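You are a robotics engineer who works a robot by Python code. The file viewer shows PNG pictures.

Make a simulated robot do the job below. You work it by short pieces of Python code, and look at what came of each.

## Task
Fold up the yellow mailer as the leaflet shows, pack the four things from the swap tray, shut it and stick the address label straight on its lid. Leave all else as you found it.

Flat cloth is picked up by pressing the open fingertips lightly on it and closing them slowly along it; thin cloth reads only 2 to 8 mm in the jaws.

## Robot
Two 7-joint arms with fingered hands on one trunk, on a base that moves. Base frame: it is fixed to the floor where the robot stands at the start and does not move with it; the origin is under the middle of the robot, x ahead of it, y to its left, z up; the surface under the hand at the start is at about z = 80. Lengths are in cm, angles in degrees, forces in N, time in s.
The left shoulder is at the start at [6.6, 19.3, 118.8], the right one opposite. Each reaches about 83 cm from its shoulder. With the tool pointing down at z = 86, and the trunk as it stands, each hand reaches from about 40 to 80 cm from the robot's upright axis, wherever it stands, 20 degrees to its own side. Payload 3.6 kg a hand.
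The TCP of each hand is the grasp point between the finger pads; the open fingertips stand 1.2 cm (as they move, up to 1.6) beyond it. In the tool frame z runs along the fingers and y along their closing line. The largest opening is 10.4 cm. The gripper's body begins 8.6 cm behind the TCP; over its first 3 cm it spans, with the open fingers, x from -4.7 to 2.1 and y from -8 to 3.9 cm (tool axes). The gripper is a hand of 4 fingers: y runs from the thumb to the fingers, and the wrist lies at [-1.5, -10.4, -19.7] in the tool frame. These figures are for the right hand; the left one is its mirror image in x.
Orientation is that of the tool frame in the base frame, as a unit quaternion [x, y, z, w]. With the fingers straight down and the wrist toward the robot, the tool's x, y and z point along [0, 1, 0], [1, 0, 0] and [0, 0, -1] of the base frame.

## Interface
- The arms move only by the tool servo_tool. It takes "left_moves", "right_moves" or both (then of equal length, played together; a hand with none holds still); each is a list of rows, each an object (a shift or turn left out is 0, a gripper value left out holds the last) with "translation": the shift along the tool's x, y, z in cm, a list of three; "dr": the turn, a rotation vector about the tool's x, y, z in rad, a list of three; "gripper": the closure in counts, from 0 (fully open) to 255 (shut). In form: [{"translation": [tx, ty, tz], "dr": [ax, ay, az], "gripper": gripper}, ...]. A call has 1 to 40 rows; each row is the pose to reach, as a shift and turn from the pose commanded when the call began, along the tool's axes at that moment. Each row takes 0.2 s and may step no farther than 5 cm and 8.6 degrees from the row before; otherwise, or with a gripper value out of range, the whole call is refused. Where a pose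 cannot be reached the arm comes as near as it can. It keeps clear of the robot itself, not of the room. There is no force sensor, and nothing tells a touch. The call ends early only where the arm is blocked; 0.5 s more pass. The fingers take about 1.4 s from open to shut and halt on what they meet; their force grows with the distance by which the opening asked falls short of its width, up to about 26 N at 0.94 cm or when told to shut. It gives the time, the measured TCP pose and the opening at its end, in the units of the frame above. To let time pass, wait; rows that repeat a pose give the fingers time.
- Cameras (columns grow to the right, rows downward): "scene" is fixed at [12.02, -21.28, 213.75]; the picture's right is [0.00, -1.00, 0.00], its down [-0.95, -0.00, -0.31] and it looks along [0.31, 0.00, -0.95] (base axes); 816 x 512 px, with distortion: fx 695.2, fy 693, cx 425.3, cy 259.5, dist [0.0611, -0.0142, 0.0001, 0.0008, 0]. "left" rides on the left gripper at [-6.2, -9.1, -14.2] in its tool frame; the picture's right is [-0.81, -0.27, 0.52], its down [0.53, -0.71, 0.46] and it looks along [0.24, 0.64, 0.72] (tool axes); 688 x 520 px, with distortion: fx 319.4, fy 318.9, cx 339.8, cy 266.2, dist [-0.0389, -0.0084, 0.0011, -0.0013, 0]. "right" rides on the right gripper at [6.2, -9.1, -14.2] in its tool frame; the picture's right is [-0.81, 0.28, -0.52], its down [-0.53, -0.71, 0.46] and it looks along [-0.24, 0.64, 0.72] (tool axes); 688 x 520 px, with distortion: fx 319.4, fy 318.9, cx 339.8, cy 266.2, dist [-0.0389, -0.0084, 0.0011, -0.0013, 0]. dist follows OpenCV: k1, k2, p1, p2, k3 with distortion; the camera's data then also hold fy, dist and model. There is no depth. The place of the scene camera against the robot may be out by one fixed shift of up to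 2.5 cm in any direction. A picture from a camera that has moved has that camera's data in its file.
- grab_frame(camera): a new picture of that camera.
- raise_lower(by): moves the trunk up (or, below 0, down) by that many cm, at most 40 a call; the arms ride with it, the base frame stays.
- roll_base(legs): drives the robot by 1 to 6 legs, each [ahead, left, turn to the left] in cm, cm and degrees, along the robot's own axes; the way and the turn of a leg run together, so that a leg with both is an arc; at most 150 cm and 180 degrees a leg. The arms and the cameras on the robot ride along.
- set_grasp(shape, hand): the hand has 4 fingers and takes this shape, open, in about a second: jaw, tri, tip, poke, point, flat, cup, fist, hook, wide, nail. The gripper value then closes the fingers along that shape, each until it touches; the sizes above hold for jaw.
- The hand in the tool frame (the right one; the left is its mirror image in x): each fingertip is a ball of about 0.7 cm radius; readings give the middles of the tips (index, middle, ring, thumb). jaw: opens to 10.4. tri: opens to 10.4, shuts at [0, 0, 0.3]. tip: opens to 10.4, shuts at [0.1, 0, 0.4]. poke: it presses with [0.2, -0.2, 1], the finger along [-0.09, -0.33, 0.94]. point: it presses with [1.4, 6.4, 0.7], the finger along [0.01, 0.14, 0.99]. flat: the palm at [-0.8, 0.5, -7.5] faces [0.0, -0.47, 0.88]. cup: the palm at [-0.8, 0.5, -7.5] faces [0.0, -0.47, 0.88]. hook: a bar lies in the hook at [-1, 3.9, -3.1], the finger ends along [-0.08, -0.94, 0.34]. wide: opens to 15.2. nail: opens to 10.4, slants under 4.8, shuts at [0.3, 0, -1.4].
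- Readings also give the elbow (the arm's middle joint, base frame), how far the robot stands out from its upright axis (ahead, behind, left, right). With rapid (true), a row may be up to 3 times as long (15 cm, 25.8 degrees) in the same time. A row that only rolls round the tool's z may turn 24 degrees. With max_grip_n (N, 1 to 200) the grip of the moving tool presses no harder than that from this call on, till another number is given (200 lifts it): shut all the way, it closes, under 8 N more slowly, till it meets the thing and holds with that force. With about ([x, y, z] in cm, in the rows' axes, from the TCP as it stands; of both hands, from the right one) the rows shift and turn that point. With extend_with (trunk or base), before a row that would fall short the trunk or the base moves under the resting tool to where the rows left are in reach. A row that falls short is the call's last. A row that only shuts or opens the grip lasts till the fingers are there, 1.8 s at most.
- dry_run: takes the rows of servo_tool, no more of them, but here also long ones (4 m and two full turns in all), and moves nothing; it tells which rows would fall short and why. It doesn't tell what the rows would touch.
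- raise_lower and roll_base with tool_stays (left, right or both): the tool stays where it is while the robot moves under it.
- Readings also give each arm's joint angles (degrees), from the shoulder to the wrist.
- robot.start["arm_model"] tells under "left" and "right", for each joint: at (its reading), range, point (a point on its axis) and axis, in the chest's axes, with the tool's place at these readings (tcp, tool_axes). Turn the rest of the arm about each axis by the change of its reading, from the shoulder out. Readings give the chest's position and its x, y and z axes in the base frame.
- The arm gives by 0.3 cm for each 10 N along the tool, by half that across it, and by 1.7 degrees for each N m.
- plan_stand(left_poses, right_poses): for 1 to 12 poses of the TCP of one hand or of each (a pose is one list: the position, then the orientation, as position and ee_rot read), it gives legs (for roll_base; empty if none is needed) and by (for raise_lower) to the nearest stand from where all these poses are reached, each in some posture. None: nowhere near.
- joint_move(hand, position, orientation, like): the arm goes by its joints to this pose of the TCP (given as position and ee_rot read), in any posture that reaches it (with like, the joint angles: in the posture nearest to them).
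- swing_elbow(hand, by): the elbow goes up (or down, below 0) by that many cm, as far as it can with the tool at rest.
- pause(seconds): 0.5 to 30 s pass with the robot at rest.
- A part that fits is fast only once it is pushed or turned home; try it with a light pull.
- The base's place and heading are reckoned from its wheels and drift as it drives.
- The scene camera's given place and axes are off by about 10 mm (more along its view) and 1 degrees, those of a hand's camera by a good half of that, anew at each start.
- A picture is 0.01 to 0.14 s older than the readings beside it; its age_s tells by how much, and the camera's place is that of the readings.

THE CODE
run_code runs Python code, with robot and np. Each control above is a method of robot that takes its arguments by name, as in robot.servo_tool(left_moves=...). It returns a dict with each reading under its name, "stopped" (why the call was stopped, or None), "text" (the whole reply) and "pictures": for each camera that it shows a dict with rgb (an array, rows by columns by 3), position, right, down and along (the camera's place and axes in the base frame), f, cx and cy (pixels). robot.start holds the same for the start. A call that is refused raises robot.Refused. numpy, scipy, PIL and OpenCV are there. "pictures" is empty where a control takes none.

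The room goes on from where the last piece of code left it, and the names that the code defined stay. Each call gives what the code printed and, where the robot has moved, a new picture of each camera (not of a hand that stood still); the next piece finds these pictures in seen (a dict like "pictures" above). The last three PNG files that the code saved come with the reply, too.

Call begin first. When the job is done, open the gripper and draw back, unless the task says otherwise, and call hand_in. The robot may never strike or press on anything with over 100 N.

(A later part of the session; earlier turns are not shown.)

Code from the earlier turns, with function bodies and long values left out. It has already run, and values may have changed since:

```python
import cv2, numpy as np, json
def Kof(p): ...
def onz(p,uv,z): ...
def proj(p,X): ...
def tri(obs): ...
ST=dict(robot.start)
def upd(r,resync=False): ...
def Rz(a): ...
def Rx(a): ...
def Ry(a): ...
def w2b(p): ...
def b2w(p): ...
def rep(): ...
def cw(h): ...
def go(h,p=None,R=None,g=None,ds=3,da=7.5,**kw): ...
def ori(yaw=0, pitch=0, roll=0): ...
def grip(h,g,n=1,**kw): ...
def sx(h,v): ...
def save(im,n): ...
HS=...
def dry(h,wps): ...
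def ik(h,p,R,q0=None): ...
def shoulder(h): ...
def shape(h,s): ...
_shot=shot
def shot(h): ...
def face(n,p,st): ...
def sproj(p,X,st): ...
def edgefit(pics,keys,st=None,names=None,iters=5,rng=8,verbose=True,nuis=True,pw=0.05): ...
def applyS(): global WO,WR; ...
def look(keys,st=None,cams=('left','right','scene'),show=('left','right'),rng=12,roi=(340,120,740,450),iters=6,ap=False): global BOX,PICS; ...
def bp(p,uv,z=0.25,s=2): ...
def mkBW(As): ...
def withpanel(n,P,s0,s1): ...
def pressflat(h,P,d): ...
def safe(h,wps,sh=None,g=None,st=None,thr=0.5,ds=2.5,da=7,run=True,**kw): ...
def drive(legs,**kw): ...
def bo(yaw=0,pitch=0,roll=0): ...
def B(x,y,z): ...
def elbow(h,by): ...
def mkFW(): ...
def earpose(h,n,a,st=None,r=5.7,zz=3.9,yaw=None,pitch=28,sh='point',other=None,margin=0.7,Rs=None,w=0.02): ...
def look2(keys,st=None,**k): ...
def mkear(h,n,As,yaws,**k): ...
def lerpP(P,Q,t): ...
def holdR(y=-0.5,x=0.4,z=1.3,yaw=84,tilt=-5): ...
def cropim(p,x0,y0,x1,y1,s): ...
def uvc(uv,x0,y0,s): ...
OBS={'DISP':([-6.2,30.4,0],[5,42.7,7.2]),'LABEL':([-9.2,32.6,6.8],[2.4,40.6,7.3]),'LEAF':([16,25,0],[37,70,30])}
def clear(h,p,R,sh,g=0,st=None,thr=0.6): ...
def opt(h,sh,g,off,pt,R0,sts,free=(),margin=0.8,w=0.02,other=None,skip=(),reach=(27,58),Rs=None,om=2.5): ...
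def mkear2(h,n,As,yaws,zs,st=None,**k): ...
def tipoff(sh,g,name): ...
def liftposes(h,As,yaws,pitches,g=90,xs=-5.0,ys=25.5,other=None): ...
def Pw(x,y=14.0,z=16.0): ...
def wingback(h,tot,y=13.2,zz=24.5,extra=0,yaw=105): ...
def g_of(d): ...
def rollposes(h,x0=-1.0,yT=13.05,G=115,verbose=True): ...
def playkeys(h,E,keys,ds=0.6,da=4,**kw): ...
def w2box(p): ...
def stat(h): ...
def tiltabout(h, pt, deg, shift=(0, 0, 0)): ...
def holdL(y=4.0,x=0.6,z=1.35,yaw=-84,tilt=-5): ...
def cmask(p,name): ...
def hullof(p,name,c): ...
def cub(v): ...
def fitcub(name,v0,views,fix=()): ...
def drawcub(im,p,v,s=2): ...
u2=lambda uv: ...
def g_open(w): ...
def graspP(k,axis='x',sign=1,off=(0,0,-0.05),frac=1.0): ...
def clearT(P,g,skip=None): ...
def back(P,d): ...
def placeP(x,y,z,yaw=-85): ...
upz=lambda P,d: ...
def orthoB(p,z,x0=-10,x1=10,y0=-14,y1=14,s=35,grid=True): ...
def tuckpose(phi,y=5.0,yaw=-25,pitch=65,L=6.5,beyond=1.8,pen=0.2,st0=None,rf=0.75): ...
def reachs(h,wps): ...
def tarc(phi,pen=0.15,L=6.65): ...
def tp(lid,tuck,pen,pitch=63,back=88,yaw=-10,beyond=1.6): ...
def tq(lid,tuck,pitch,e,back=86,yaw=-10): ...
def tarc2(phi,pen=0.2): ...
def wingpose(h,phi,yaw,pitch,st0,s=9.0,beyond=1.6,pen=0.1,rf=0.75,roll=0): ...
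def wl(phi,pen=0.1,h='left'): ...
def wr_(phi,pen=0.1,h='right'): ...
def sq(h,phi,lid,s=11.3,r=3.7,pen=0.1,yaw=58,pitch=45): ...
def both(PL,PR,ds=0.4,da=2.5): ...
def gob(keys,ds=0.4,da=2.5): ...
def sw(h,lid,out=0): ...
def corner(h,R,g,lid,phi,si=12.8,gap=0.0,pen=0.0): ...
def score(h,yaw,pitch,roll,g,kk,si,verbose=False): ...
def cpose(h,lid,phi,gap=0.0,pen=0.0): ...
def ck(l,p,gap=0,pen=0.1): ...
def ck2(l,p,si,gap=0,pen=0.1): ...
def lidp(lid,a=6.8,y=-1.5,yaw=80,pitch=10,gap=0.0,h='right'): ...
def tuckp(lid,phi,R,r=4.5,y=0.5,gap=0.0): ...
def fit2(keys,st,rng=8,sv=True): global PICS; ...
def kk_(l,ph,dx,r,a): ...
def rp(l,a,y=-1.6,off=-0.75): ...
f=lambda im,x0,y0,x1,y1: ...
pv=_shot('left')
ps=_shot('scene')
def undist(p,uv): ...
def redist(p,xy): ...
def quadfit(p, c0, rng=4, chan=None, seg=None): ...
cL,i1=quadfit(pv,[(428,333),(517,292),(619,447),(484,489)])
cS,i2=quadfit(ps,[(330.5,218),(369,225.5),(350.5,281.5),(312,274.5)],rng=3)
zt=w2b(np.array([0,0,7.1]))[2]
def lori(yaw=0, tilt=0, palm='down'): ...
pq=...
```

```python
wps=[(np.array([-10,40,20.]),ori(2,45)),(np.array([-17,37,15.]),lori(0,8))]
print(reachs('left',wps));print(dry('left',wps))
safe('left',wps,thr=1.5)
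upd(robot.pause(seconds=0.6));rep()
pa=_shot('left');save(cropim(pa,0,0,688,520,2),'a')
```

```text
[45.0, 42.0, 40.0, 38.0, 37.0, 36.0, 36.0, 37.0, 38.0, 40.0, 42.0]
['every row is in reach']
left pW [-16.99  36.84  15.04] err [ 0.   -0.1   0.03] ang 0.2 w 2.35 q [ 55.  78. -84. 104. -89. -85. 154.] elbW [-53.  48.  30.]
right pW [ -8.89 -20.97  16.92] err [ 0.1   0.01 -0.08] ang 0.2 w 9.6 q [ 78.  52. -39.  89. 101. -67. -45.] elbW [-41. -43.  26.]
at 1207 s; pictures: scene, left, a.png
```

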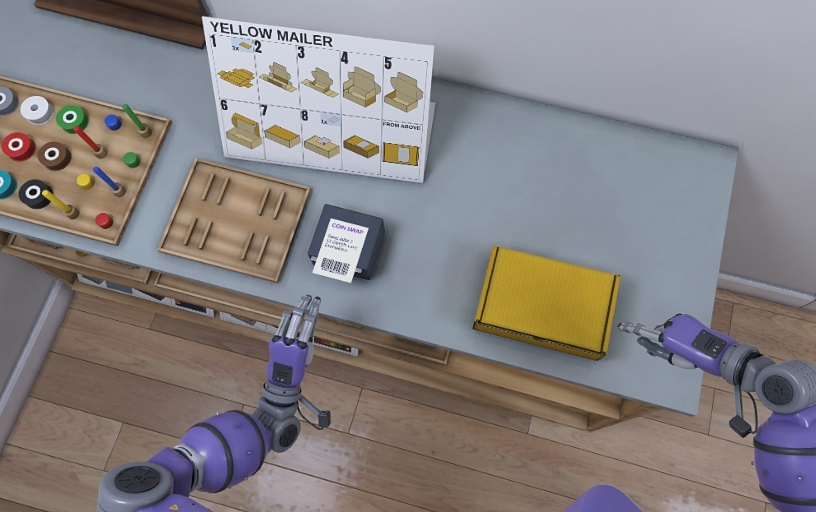

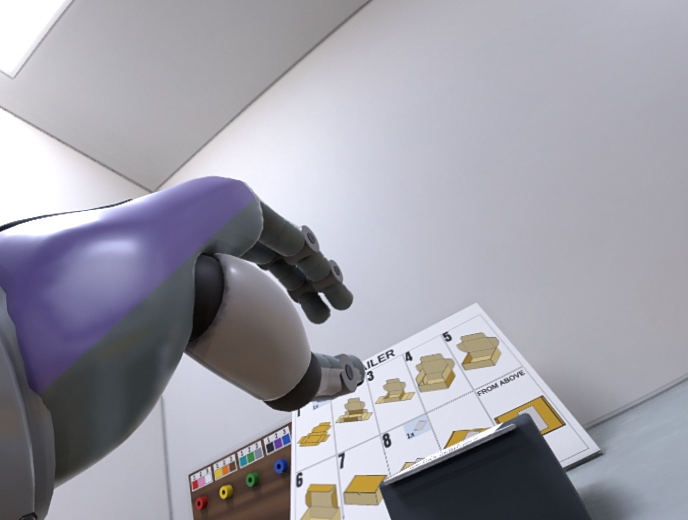

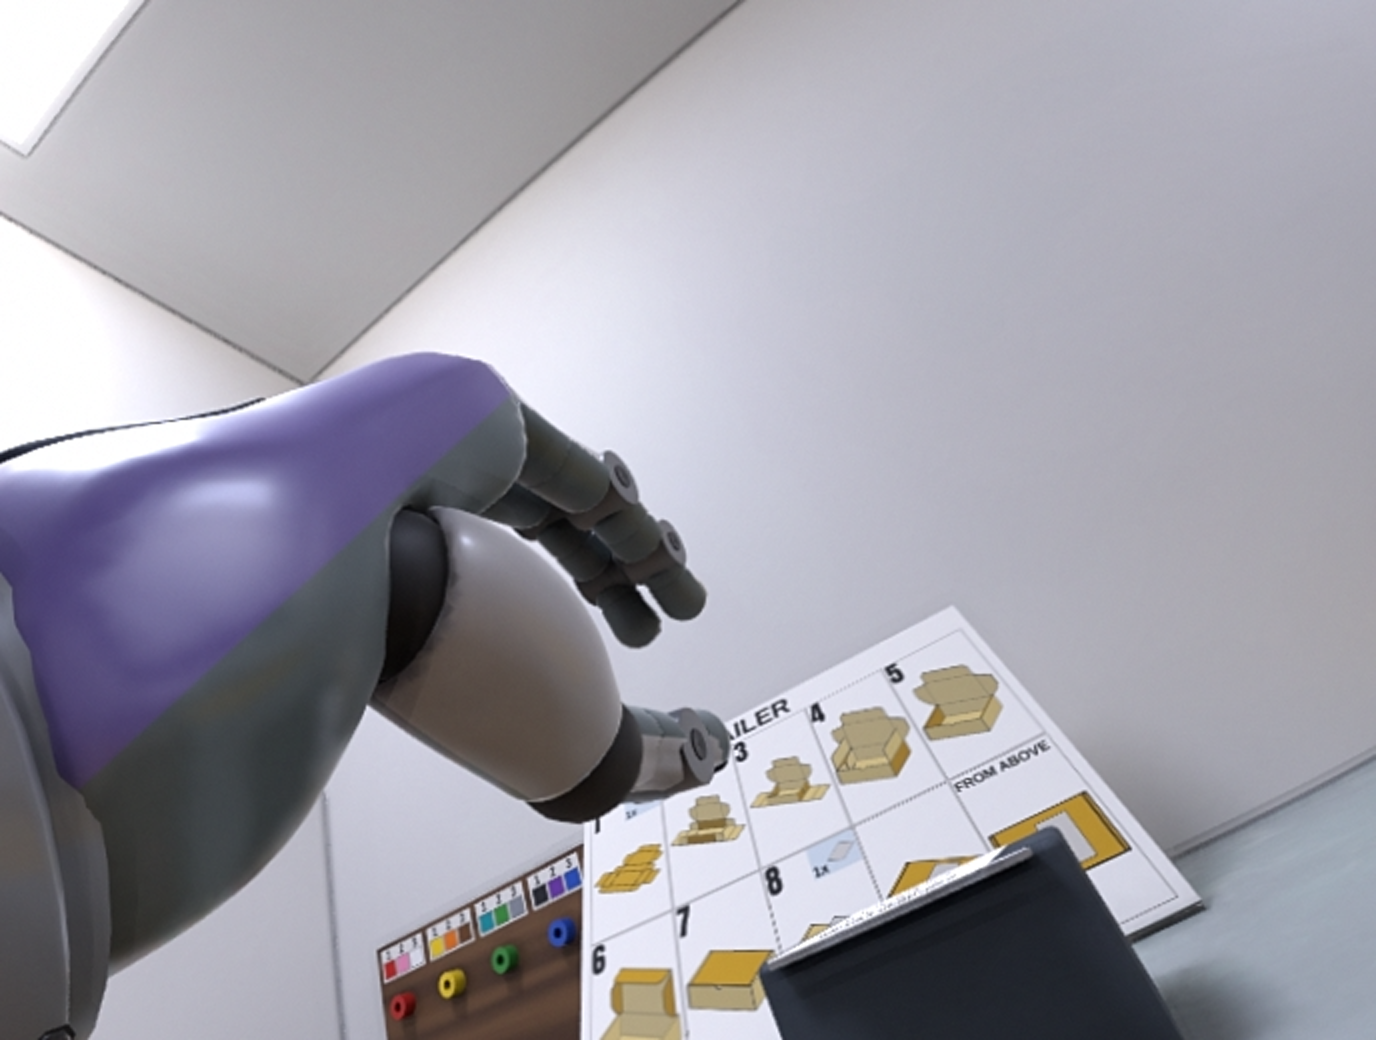

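```python
def ov(p,pts,roi,s,col=(255,0,0)):
    im=cropim(p,*roi,s)
    for u in proj(p,w2b(np.array(pts,float))):
        cv2.drawMarker(im,(int((u[0]+.5-roi[0])*s),int((u[1]+.5-roi[1])*s)),col,0,10,1)
    return im
L0=b2w(onz(pv,cL,zt))
print(b2w(pa['position']).round(2))
save(ov(pa,L0,(370,400,540,510),8),'a')
print(proj(pa,w2b(L0)).round(1))
```

```text
[-31.49  30.81   8.48]
[[430.3 463.6]
 [506.8 428.7]
 [496.7 443.8]
 [385.1 492.8]]
at 1207 s; pictures: a.png
```

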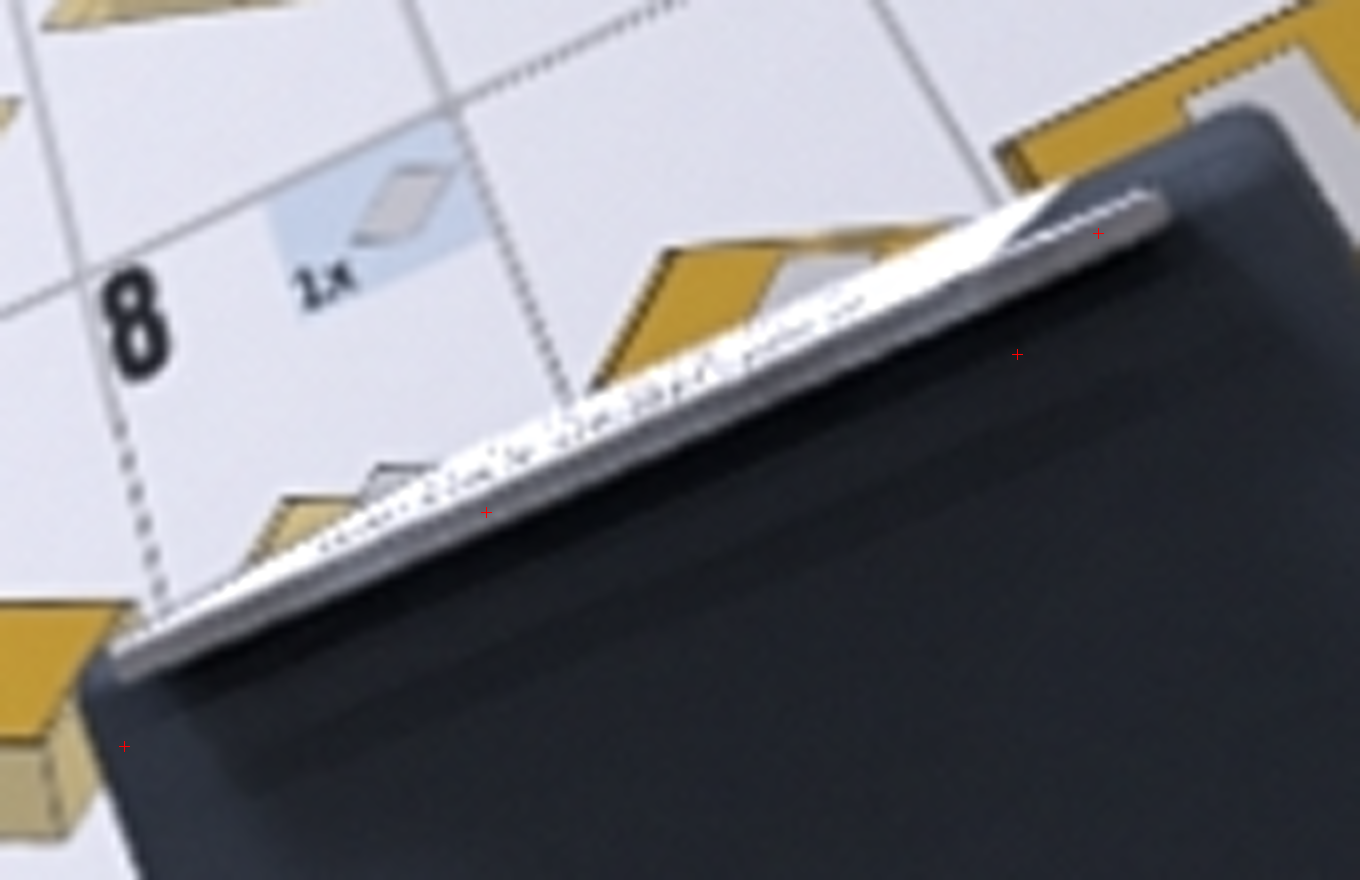

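```python
for a,b in ((cL[1],(503.9,422.0)),(cL[2],(492.6,432.3)),(cL[3],(383.3,481.0))):
    x,r=tri([(pv,a),(pa,b)]);print(b2w(x).round(2),r)
for z in (7.7,):
    zz=w2b(np.array([0,0,z]))[2];L0=b2w(onz(pv,cL,zz));print(L0.round(2));print(b2w(onz(ps,cS,zz)).round(2))
print(np.linalg.norm(L0-np.roll(L0,1,0),axis=1))
# peel bar corners in pv
for u in ((300+940/3,180+650/3),(300+452/3,180+815/3)):
    print(b2w(onz(pv,[u],w2b(np.array([0,0,7.6]))[2])).round(2))
x,r=tri([(pv,(300+940/3-.5,180+650/3-.5)),(pa,(370+1148/8-.5,400+192/8-.5))]);print('bar',b2w(x).round(2),r)
path=[(np.array([-13,37.1,7.7]),lori(0,5)),(np.array([-8.4,37.1,7.7]),lori(0,5)),(np.array([-10,37.1,15]),lori(0,8)),(B(-6,-2.1,16),Rz(0.6)@lori(0,8)),(B(-4.6,-2.1,9.5),Rz(0.6)@lori(0,12))]
print(dry('left',path))
q=None
for P in path:
    s=ik('left',*P,q0=q);q=s[0];print(s)
```

```text
[ 2.01 33.23  7.65] [0.09, 0.09]
[-9.23 33.32  7.7 ] [0.1, 0.1]
[-9.16 40.86  7.74] [0.04, 0.04]
[[ 2.06 40.82  7.7 ]
 [ 1.96 33.33  7.7 ]
 [-9.24 33.42  7.7 ]
 [-9.16 40.91  7.7 ]]
[[ 2.14 40.28  7.7 ]
 [ 2.1  32.67  7.7 ]
 [-9.28 32.71  7.7 ]
 [-9.24 40.34  7.7 ]]
[11.23  7.49 11.2   7.49]
[[-6.88 32.24  7.6 ]]
[[-6.72 42.12  7.6 ]]
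bar [-6.84 32.17  7.57] [0.08, 0.08]
['every row is in reach']
(array([ 56.,  62., -84.,  79., -92., -88., 163.]), 0.0, array([-49.,  44.,  23.]))
(array([ 60.,  56., -83.,  70., -92., -83., 166.]), 0.0, array([-47.,  43.,  21.]))
(array([ 62.,  71., -81.,  94., -87., -76., 157.]), 0.0, array([-50.,  47.,  27.]))
(array([ 66.,  14., -82.,  90., -81., -81., 102.]), 0.0, array([-38.,  23.,  14.]))
(array([ 64.,  11., -83.,  77., -81., -80., 111.]), 0.0, array([-39.,  21.,  13.]))
at 1207 s; pictures: scene
```

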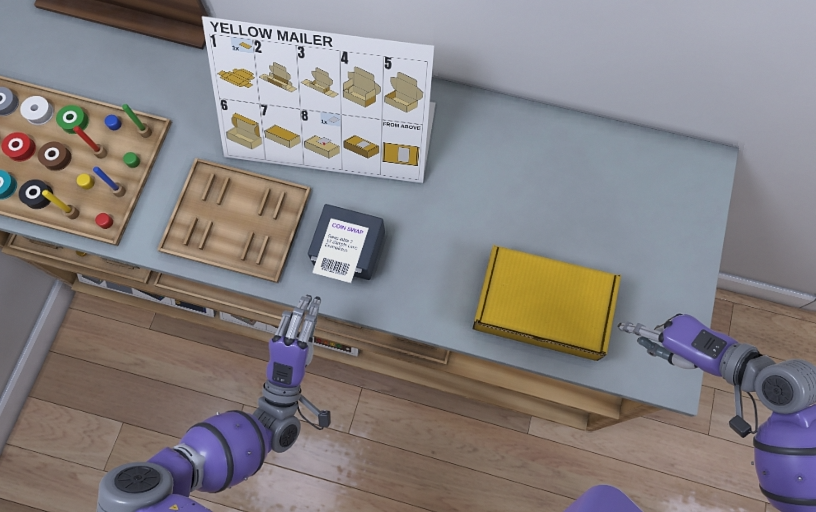

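```python
OBS['DISP']=([-6.0,30.9,0],[5,43.2,7.6]);OBS.pop('LABEL',None)
Rp=lori(-0.5,5)
safe('left',[(np.array([-14.5,37.15,10.]),Rp),(np.array([-12.5,37.15,7.8]),Rp)],thr=0.8,ds=1.5)
grip('left',200,n=2)
upd(robot.pause(seconds=0.6));rep();print(np.round(ST['left_fingertips'],2).tolist())
pb=_shot('left');save(ov(pb,L0,(280,220,560,440),5),'a')
```

```text
left pW [-12.55  37.2    7.81] err [-0.05  0.04  0.01] ang 0.2 w 2.14 q [ 58.  61. -86.  78. -92. -88. 164.] elbW [-49.  44.  23.]
right pW [ -8.89 -20.96  16.92] err [ 0.1   0.02 -0.08] ang 0.2 w 9.6 q [ 78.  52. -39.  89. 101. -67. -45.] elbW [-41. -43.  26.]
[[-0.79, 1.86, 0.36], [0.76, 1.78, 0.43], [2.5, -0.72, -5.59], [-0.04, -1.89, 0.25]]
at 1210 s; pictures: scene, left, a.png
```

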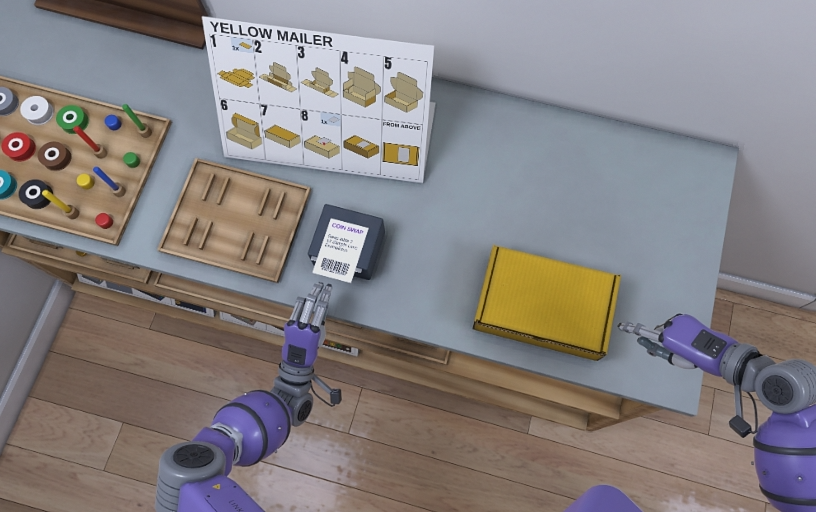

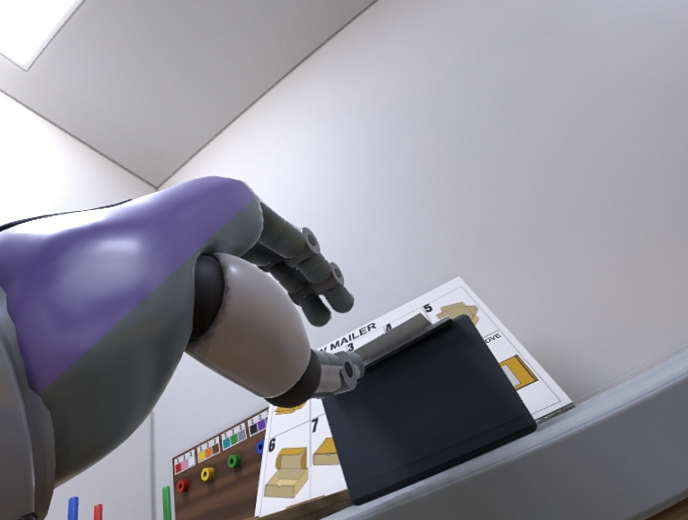

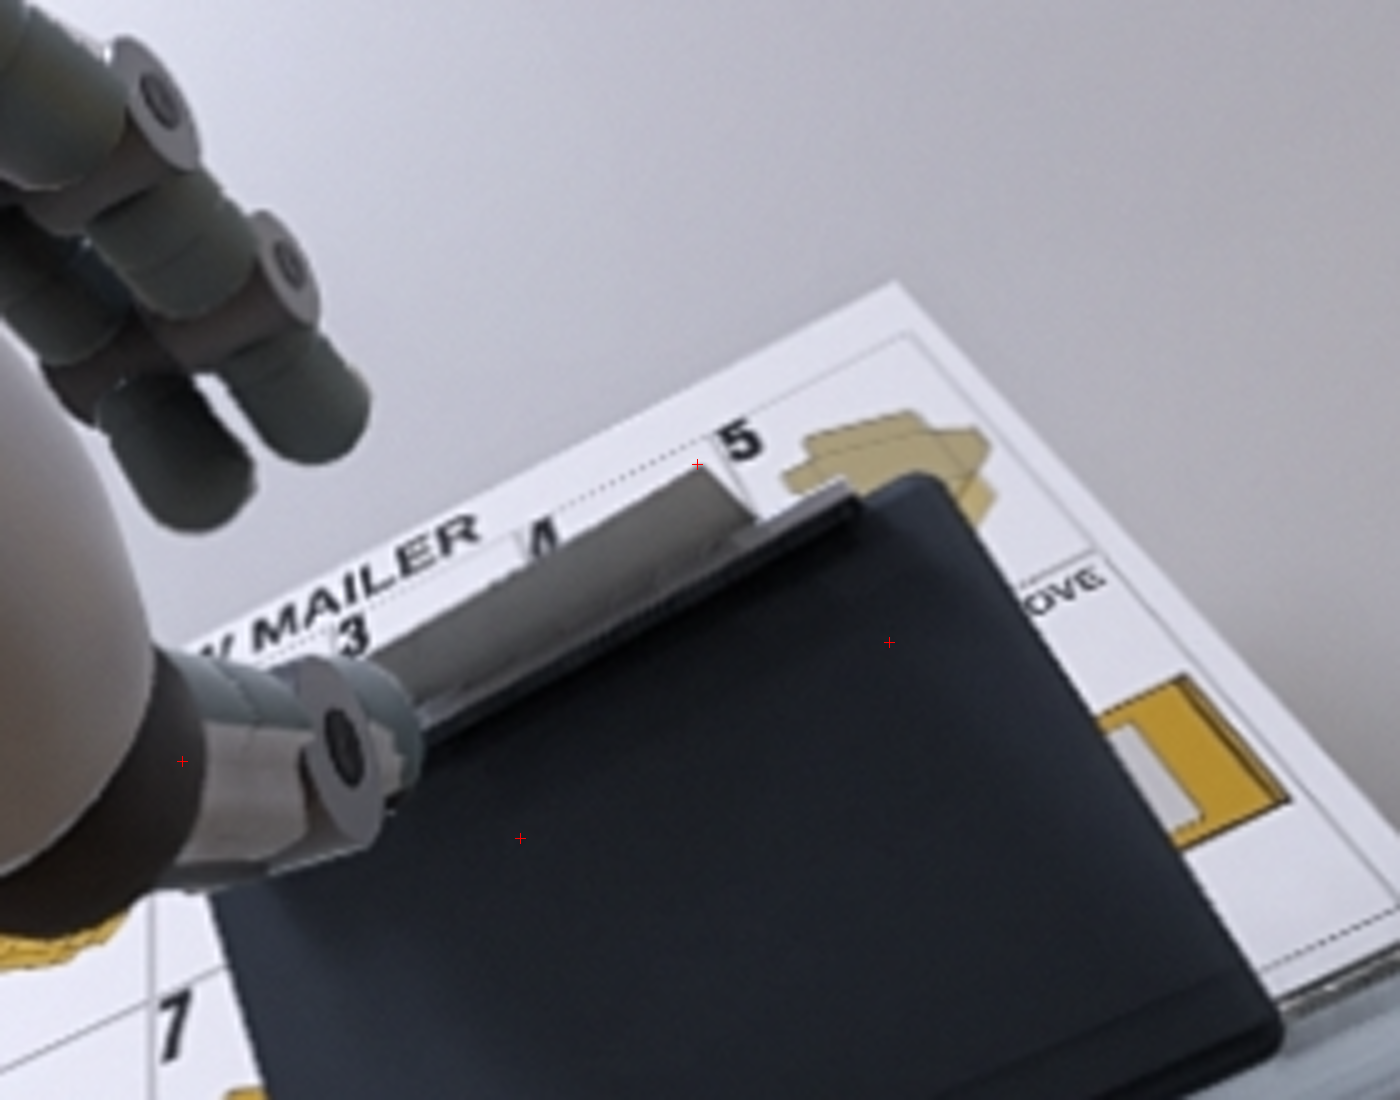

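```python
go('left',np.array([-8.35,37.15,7.78]),Rp,ds=0.8);upd(robot.pause(seconds=0.5));rep()
pb=_shot('left');save(ov(pb,L0,(260,220,500,420),5),'a')
grip('left',222,n=2,max_grip_n=7);print(ST['left_gripper_width'],np.round(ST['left_fingertips'],2).tolist())
grip('left',255,n=3,max_grip_n=7);upd(robot.pause(seconds=0.8));print(ST['left_gripper_width'],np.round(ST['left_fingertips'],2).tolist());rep()
pc=_shot('left');save(ov(pc,L0,(260,220,500,420),5),'b')
ps2=_shot('scene');save(cropim(ps2,270,180,420,330,6),'c')
```

```text
left pW [-8.37 37.17  7.85] err [-0.02  0.02  0.07] ang 0.2 w 2.14 q [ 61.  57. -84.  70. -92. -83. 167.] elbW [-47.  43.  22.]
right pW [ -8.88 -20.96  16.92] err [ 0.11  0.01 -0.08] ang 0.2 w 9.6 q [ 78.  52. -39.  89. 101. -67. -45.] elbW [-41. -43.  26.]
1.35 [[-0.77, 1.42, 0.43], [0.79, 1.38, 0.42], [2.46, -0.68, -5.56], [0.01, -1.43, 0.27]]
0.0 [[-0.91, 0.52, 0.42], [0.93, 0.55, 0.24], [2.48, -0.52, -6.43], [-0.02, -0.55, 0.28]]
left pW [-8.29 37.24  7.77] err [ 0.06  0.09 -0.01] ang 0.3 w 0.0 q [ 61.  56. -84.  70. -92. -83. 167.] elbW [-47.  43.  22.]
right pW [ -8.89 -20.97  16.92] err [ 0.1   0.01 -0.08] ang 0.2 w 9.6 q [ 78.  52. -39.  89. 101. -67. -45.] elbW [-41. -43.  26.]
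at 1215 s; pictures: scene, left, a.png, b.png, c.png
```

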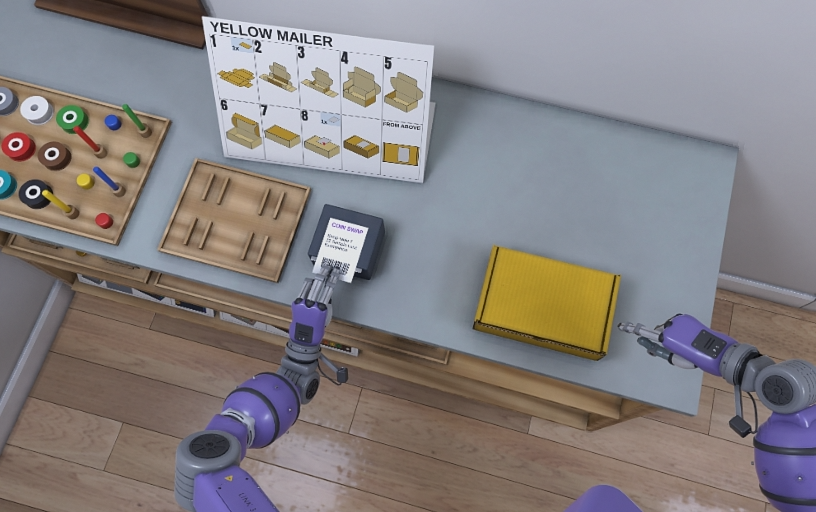

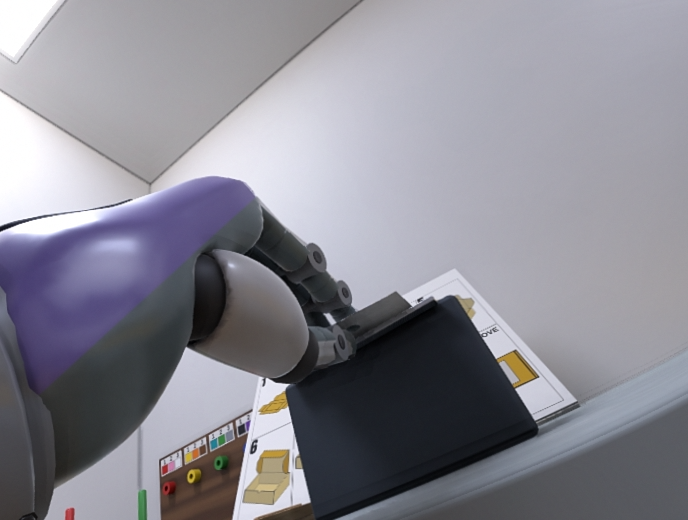

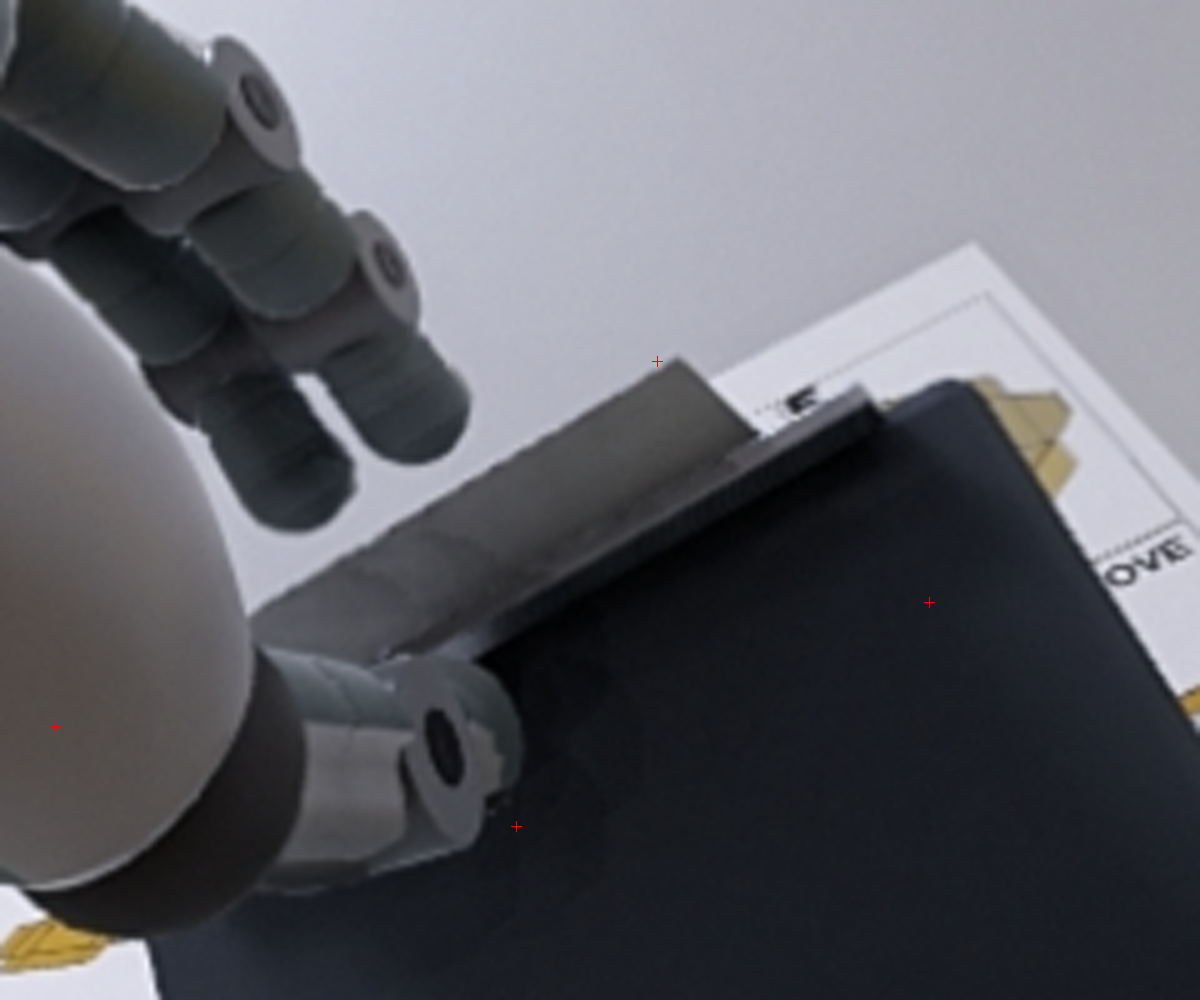

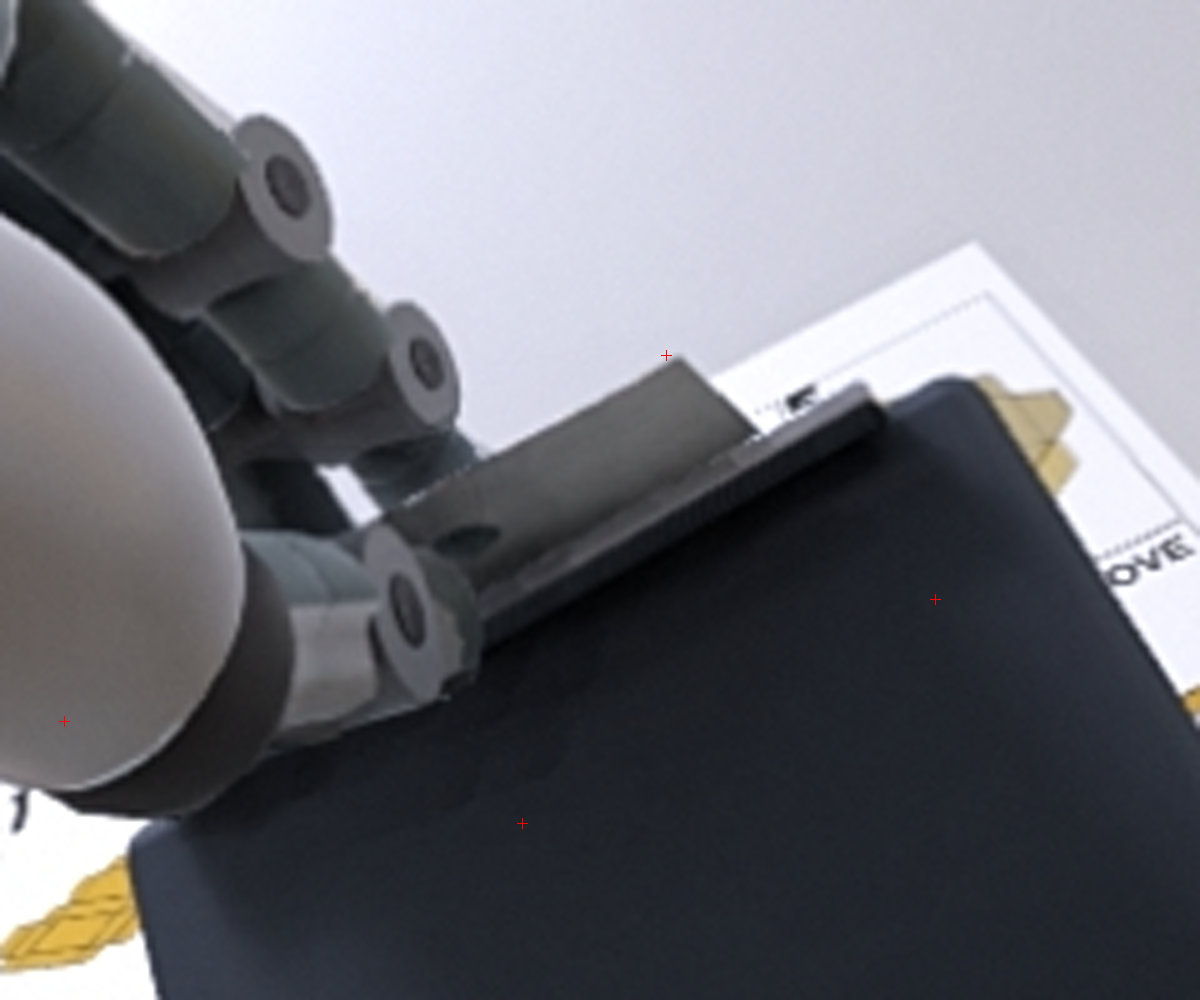

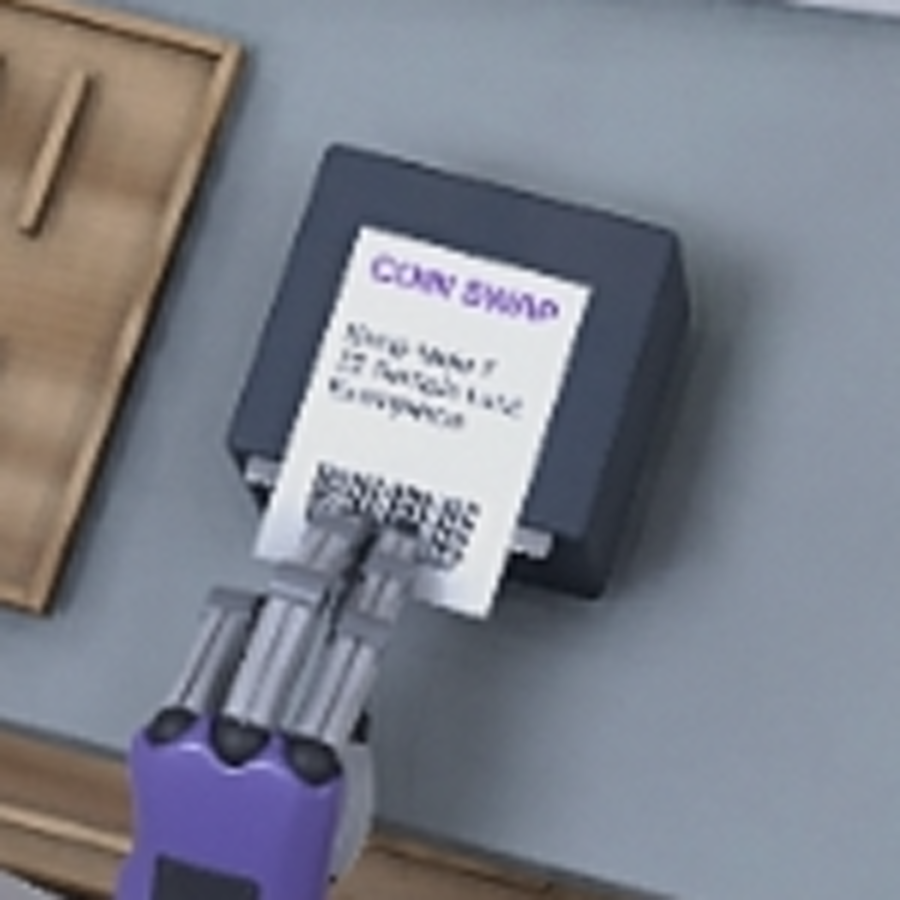

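```python
Pg=cw('left')
go('left',Pg[0]+[-0.8,0,0.6],Rp,ds=0.2);upd(robot.pause(seconds=0.5));rep();print(np.round(ST['left_fingertips'],2).tolist())
pc=_shot('left');save(ov(pc,L0,(260,220,560,440),4),'b')
ps2=_shot('scene');save(cropim(ps2,270,180,420,330,6),'c')
```

```text
left pW [-9.24 37.23  8.43] err [-0.09  0.08  0.05] ang 0.2 w 0.0 q [ 60.  58. -84.  74. -92. -83. 165.] elbW [-47.  44.  22.]
right pW [ -8.89 -20.97  16.92] err [ 0.1   0.01 -0.08] ang 0.2 w 9.6 q [ 78.  52. -39.  89. 101. -67. -45.] elbW [-41. -43.  26.]
[[-0.94, 0.39, 0.32], [0.93, 0.55, 0.24], [2.48, -0.52, -6.43], [-0.02, -0.55, 0.28]]
at 1217 s; pictures: scene, left, b.png, c.png
```

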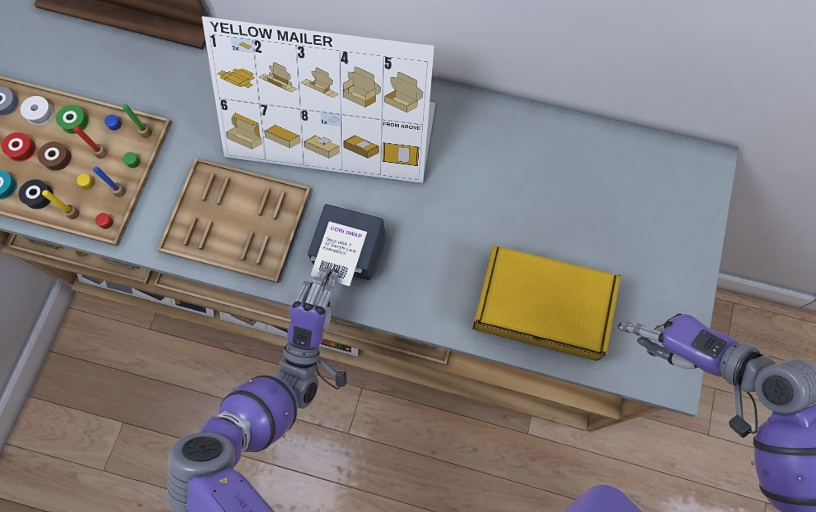

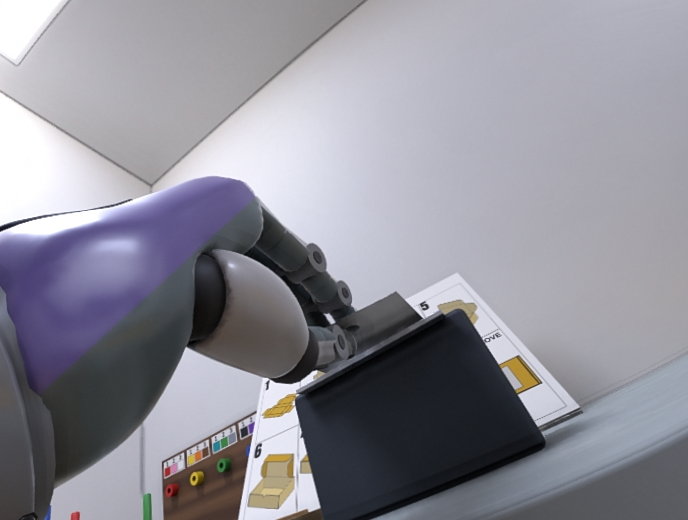

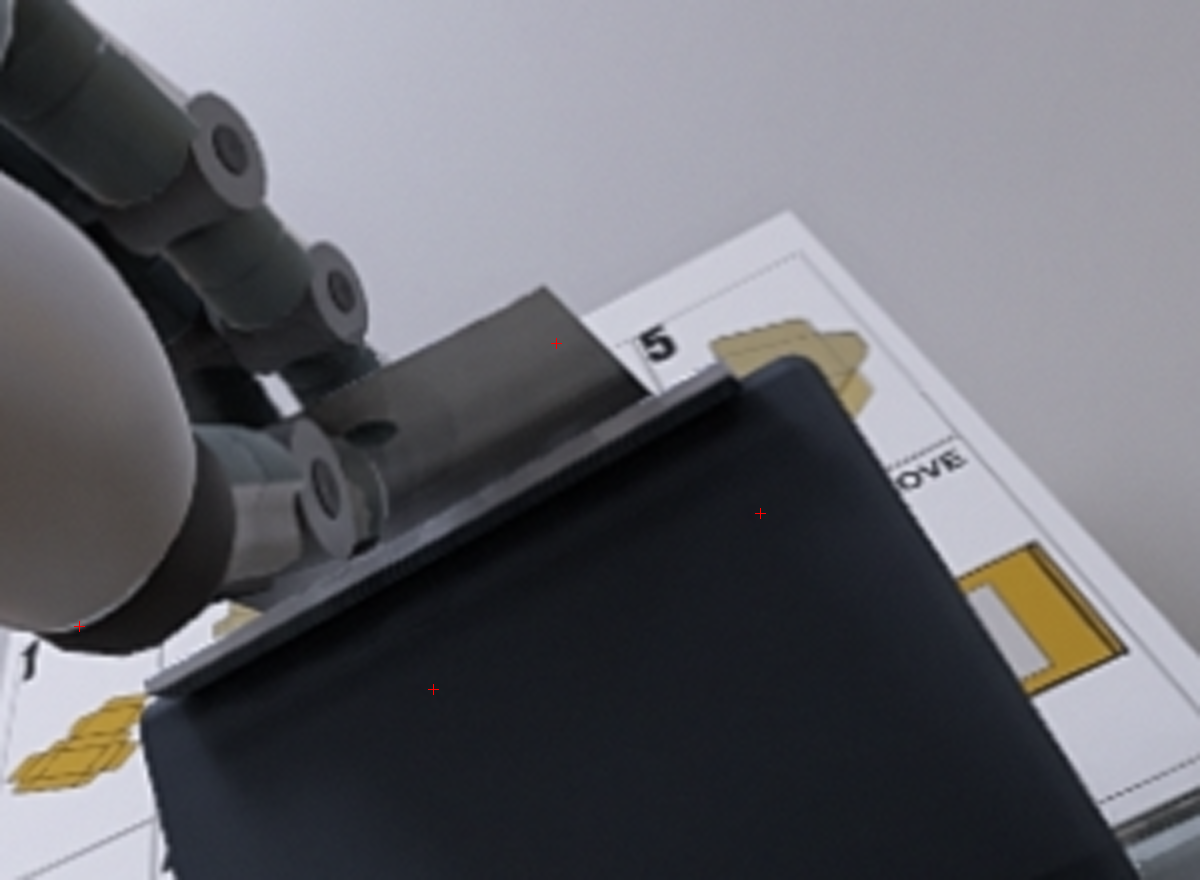

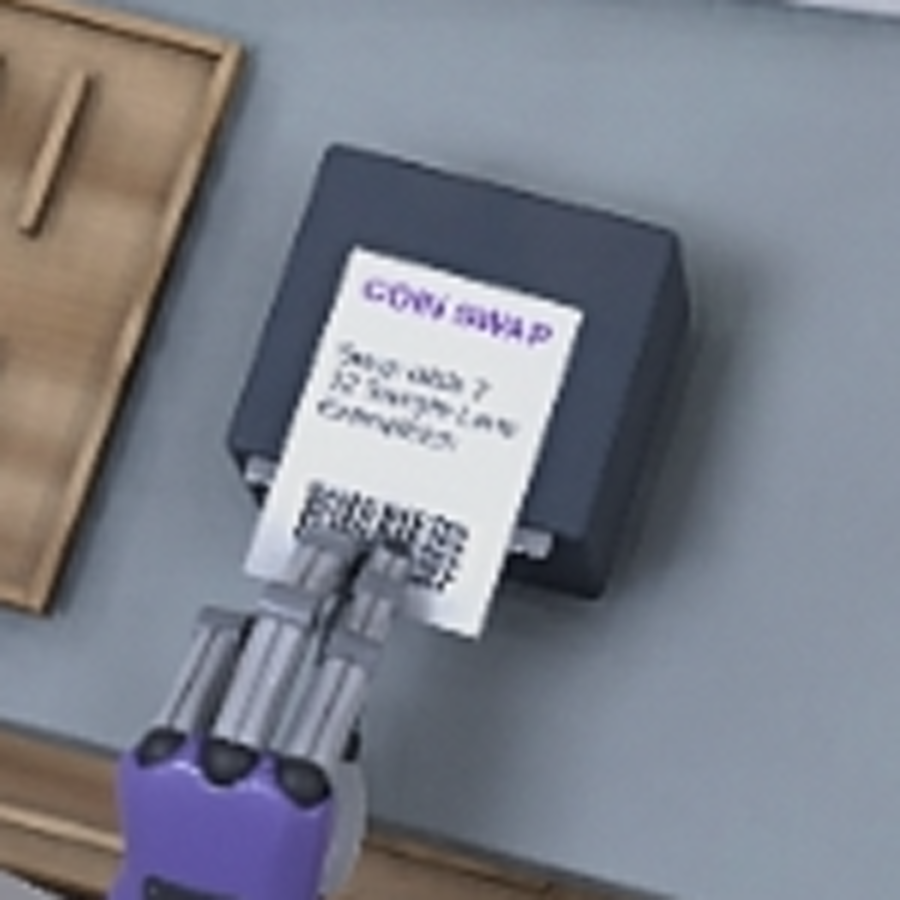

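```python
go('left',Pg[0]+[-1.0,0,2.5],Rp,ds=0.4);go('left',Pg[0]+[-1.0,0,6.0],Rp,ds=0.7);upd(robot.pause(seconds=1.0));rep();print(np.round(ST['left_fingertips'],2).tolist())
pc=_shot('left');save(cropim(pc,240,220,540,460,4),'b')
ps2=_shot('scene');save(cropim(ps2,270,180,420,330,6),'c')
```

```text
left pW [-9.29 37.25 13.68] err [ 0.06  0.1  -0.1 ] ang 0.3 w 0.0 q [ 64.  67. -84.  86. -89. -80. 160.] elbW [-49.  46.  26.]
right pW [ -8.89 -20.97  16.92] err [ 0.1   0.01 -0.08] ang 0.2 w 9.6 q [ 78.  52. -39.  89. 101. -67. -45.] elbW [-41. -43.  26.]
[[-0.8, 0.4, 0.3], [0.93, 0.55, 0.24], [2.55, -0.44, -6.53], [-0.02, -0.55, 0.28]]
at 1221 s; pictures: scene, left, b.png, c.png
```

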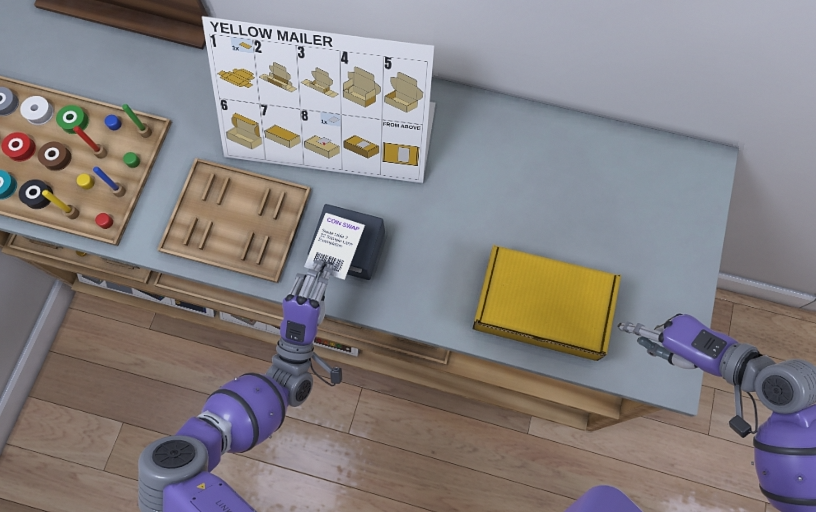

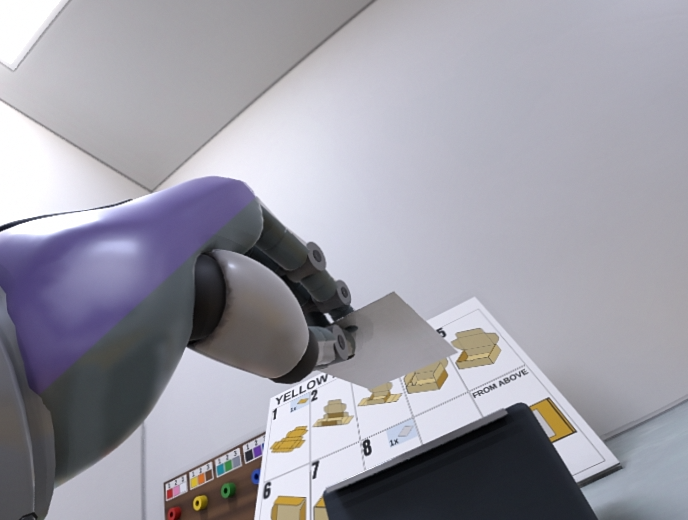

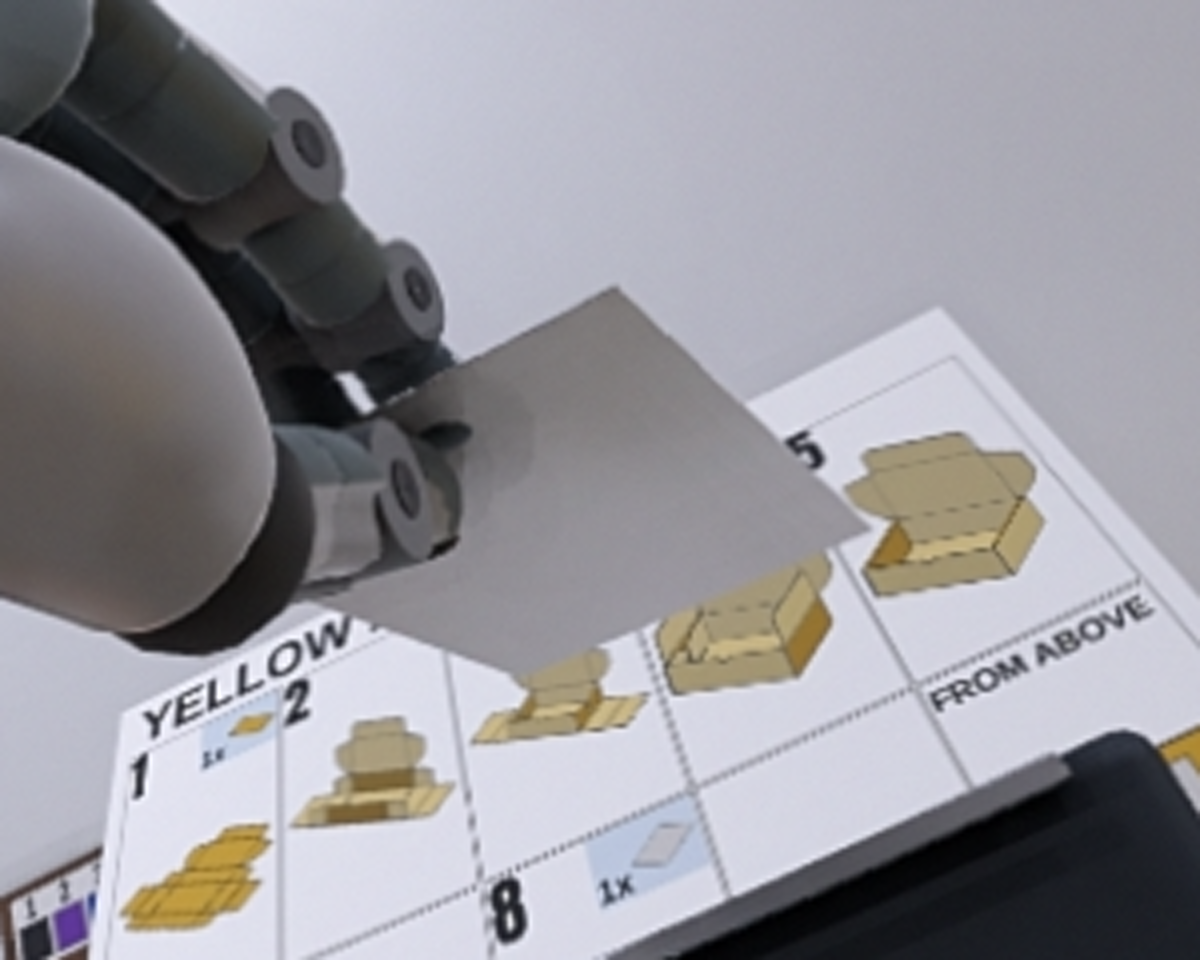

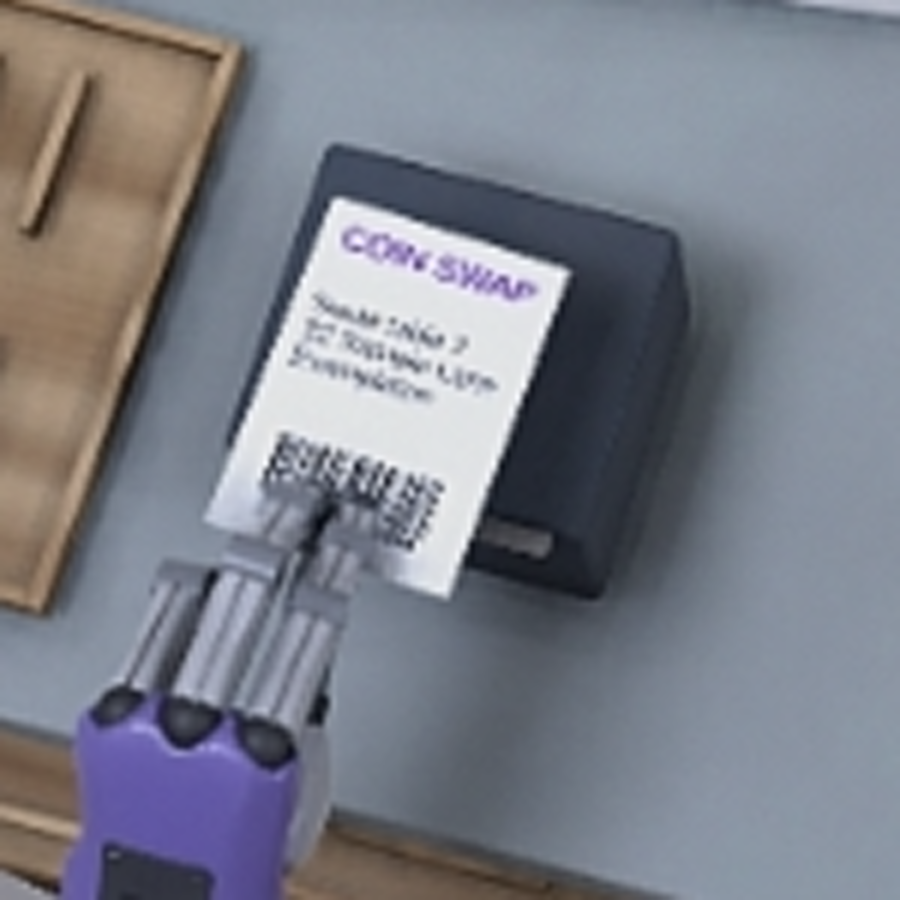

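```python
Rl=lori(0.6-0.5+0.5,5)
safe('left',[(np.array([-8.5,25,14.5]),Rp),(B(-4.6,-2.1,14.5),Rl)],thr=1.0,ds=1.5)
upd(robot.pause(seconds=1.0));rep();print(np.round(ST['left_fingertips'],2).tolist())
pc=_shot('left');save(cropim(pc,240,220,600,520,3),'a')
pr=_shot('right');save(cropim(pr,0,0,688,520,2),'b')
ps2=_shot('scene');save(cropim(ps2,460,220,660,380,6),'c')
```

```text
left pW [-6.96 -5.26 14.38] err [ 0.09  0.06 -0.07] ang 0.2 w 0.0 q [ 66.  11. -83.  80. -84. -82. 110.] elbW [-38.  22.  14.]
right pW [ -8.89 -20.96  16.92] err [ 0.1   0.02 -0.08] ang 0.2 w 9.6 q [ 78.  52. -39.  89. 101. -67. -45.] elbW [-41. -44.  27.]
[[-0.8, 0.4, 0.3], [0.93, 0.55, 0.24], [2.55, -0.44, -6.53], [-0.02, -0.55, 0.28]]
at 1228 s; pictures: scene, left, a.png, b.png, c.png
```

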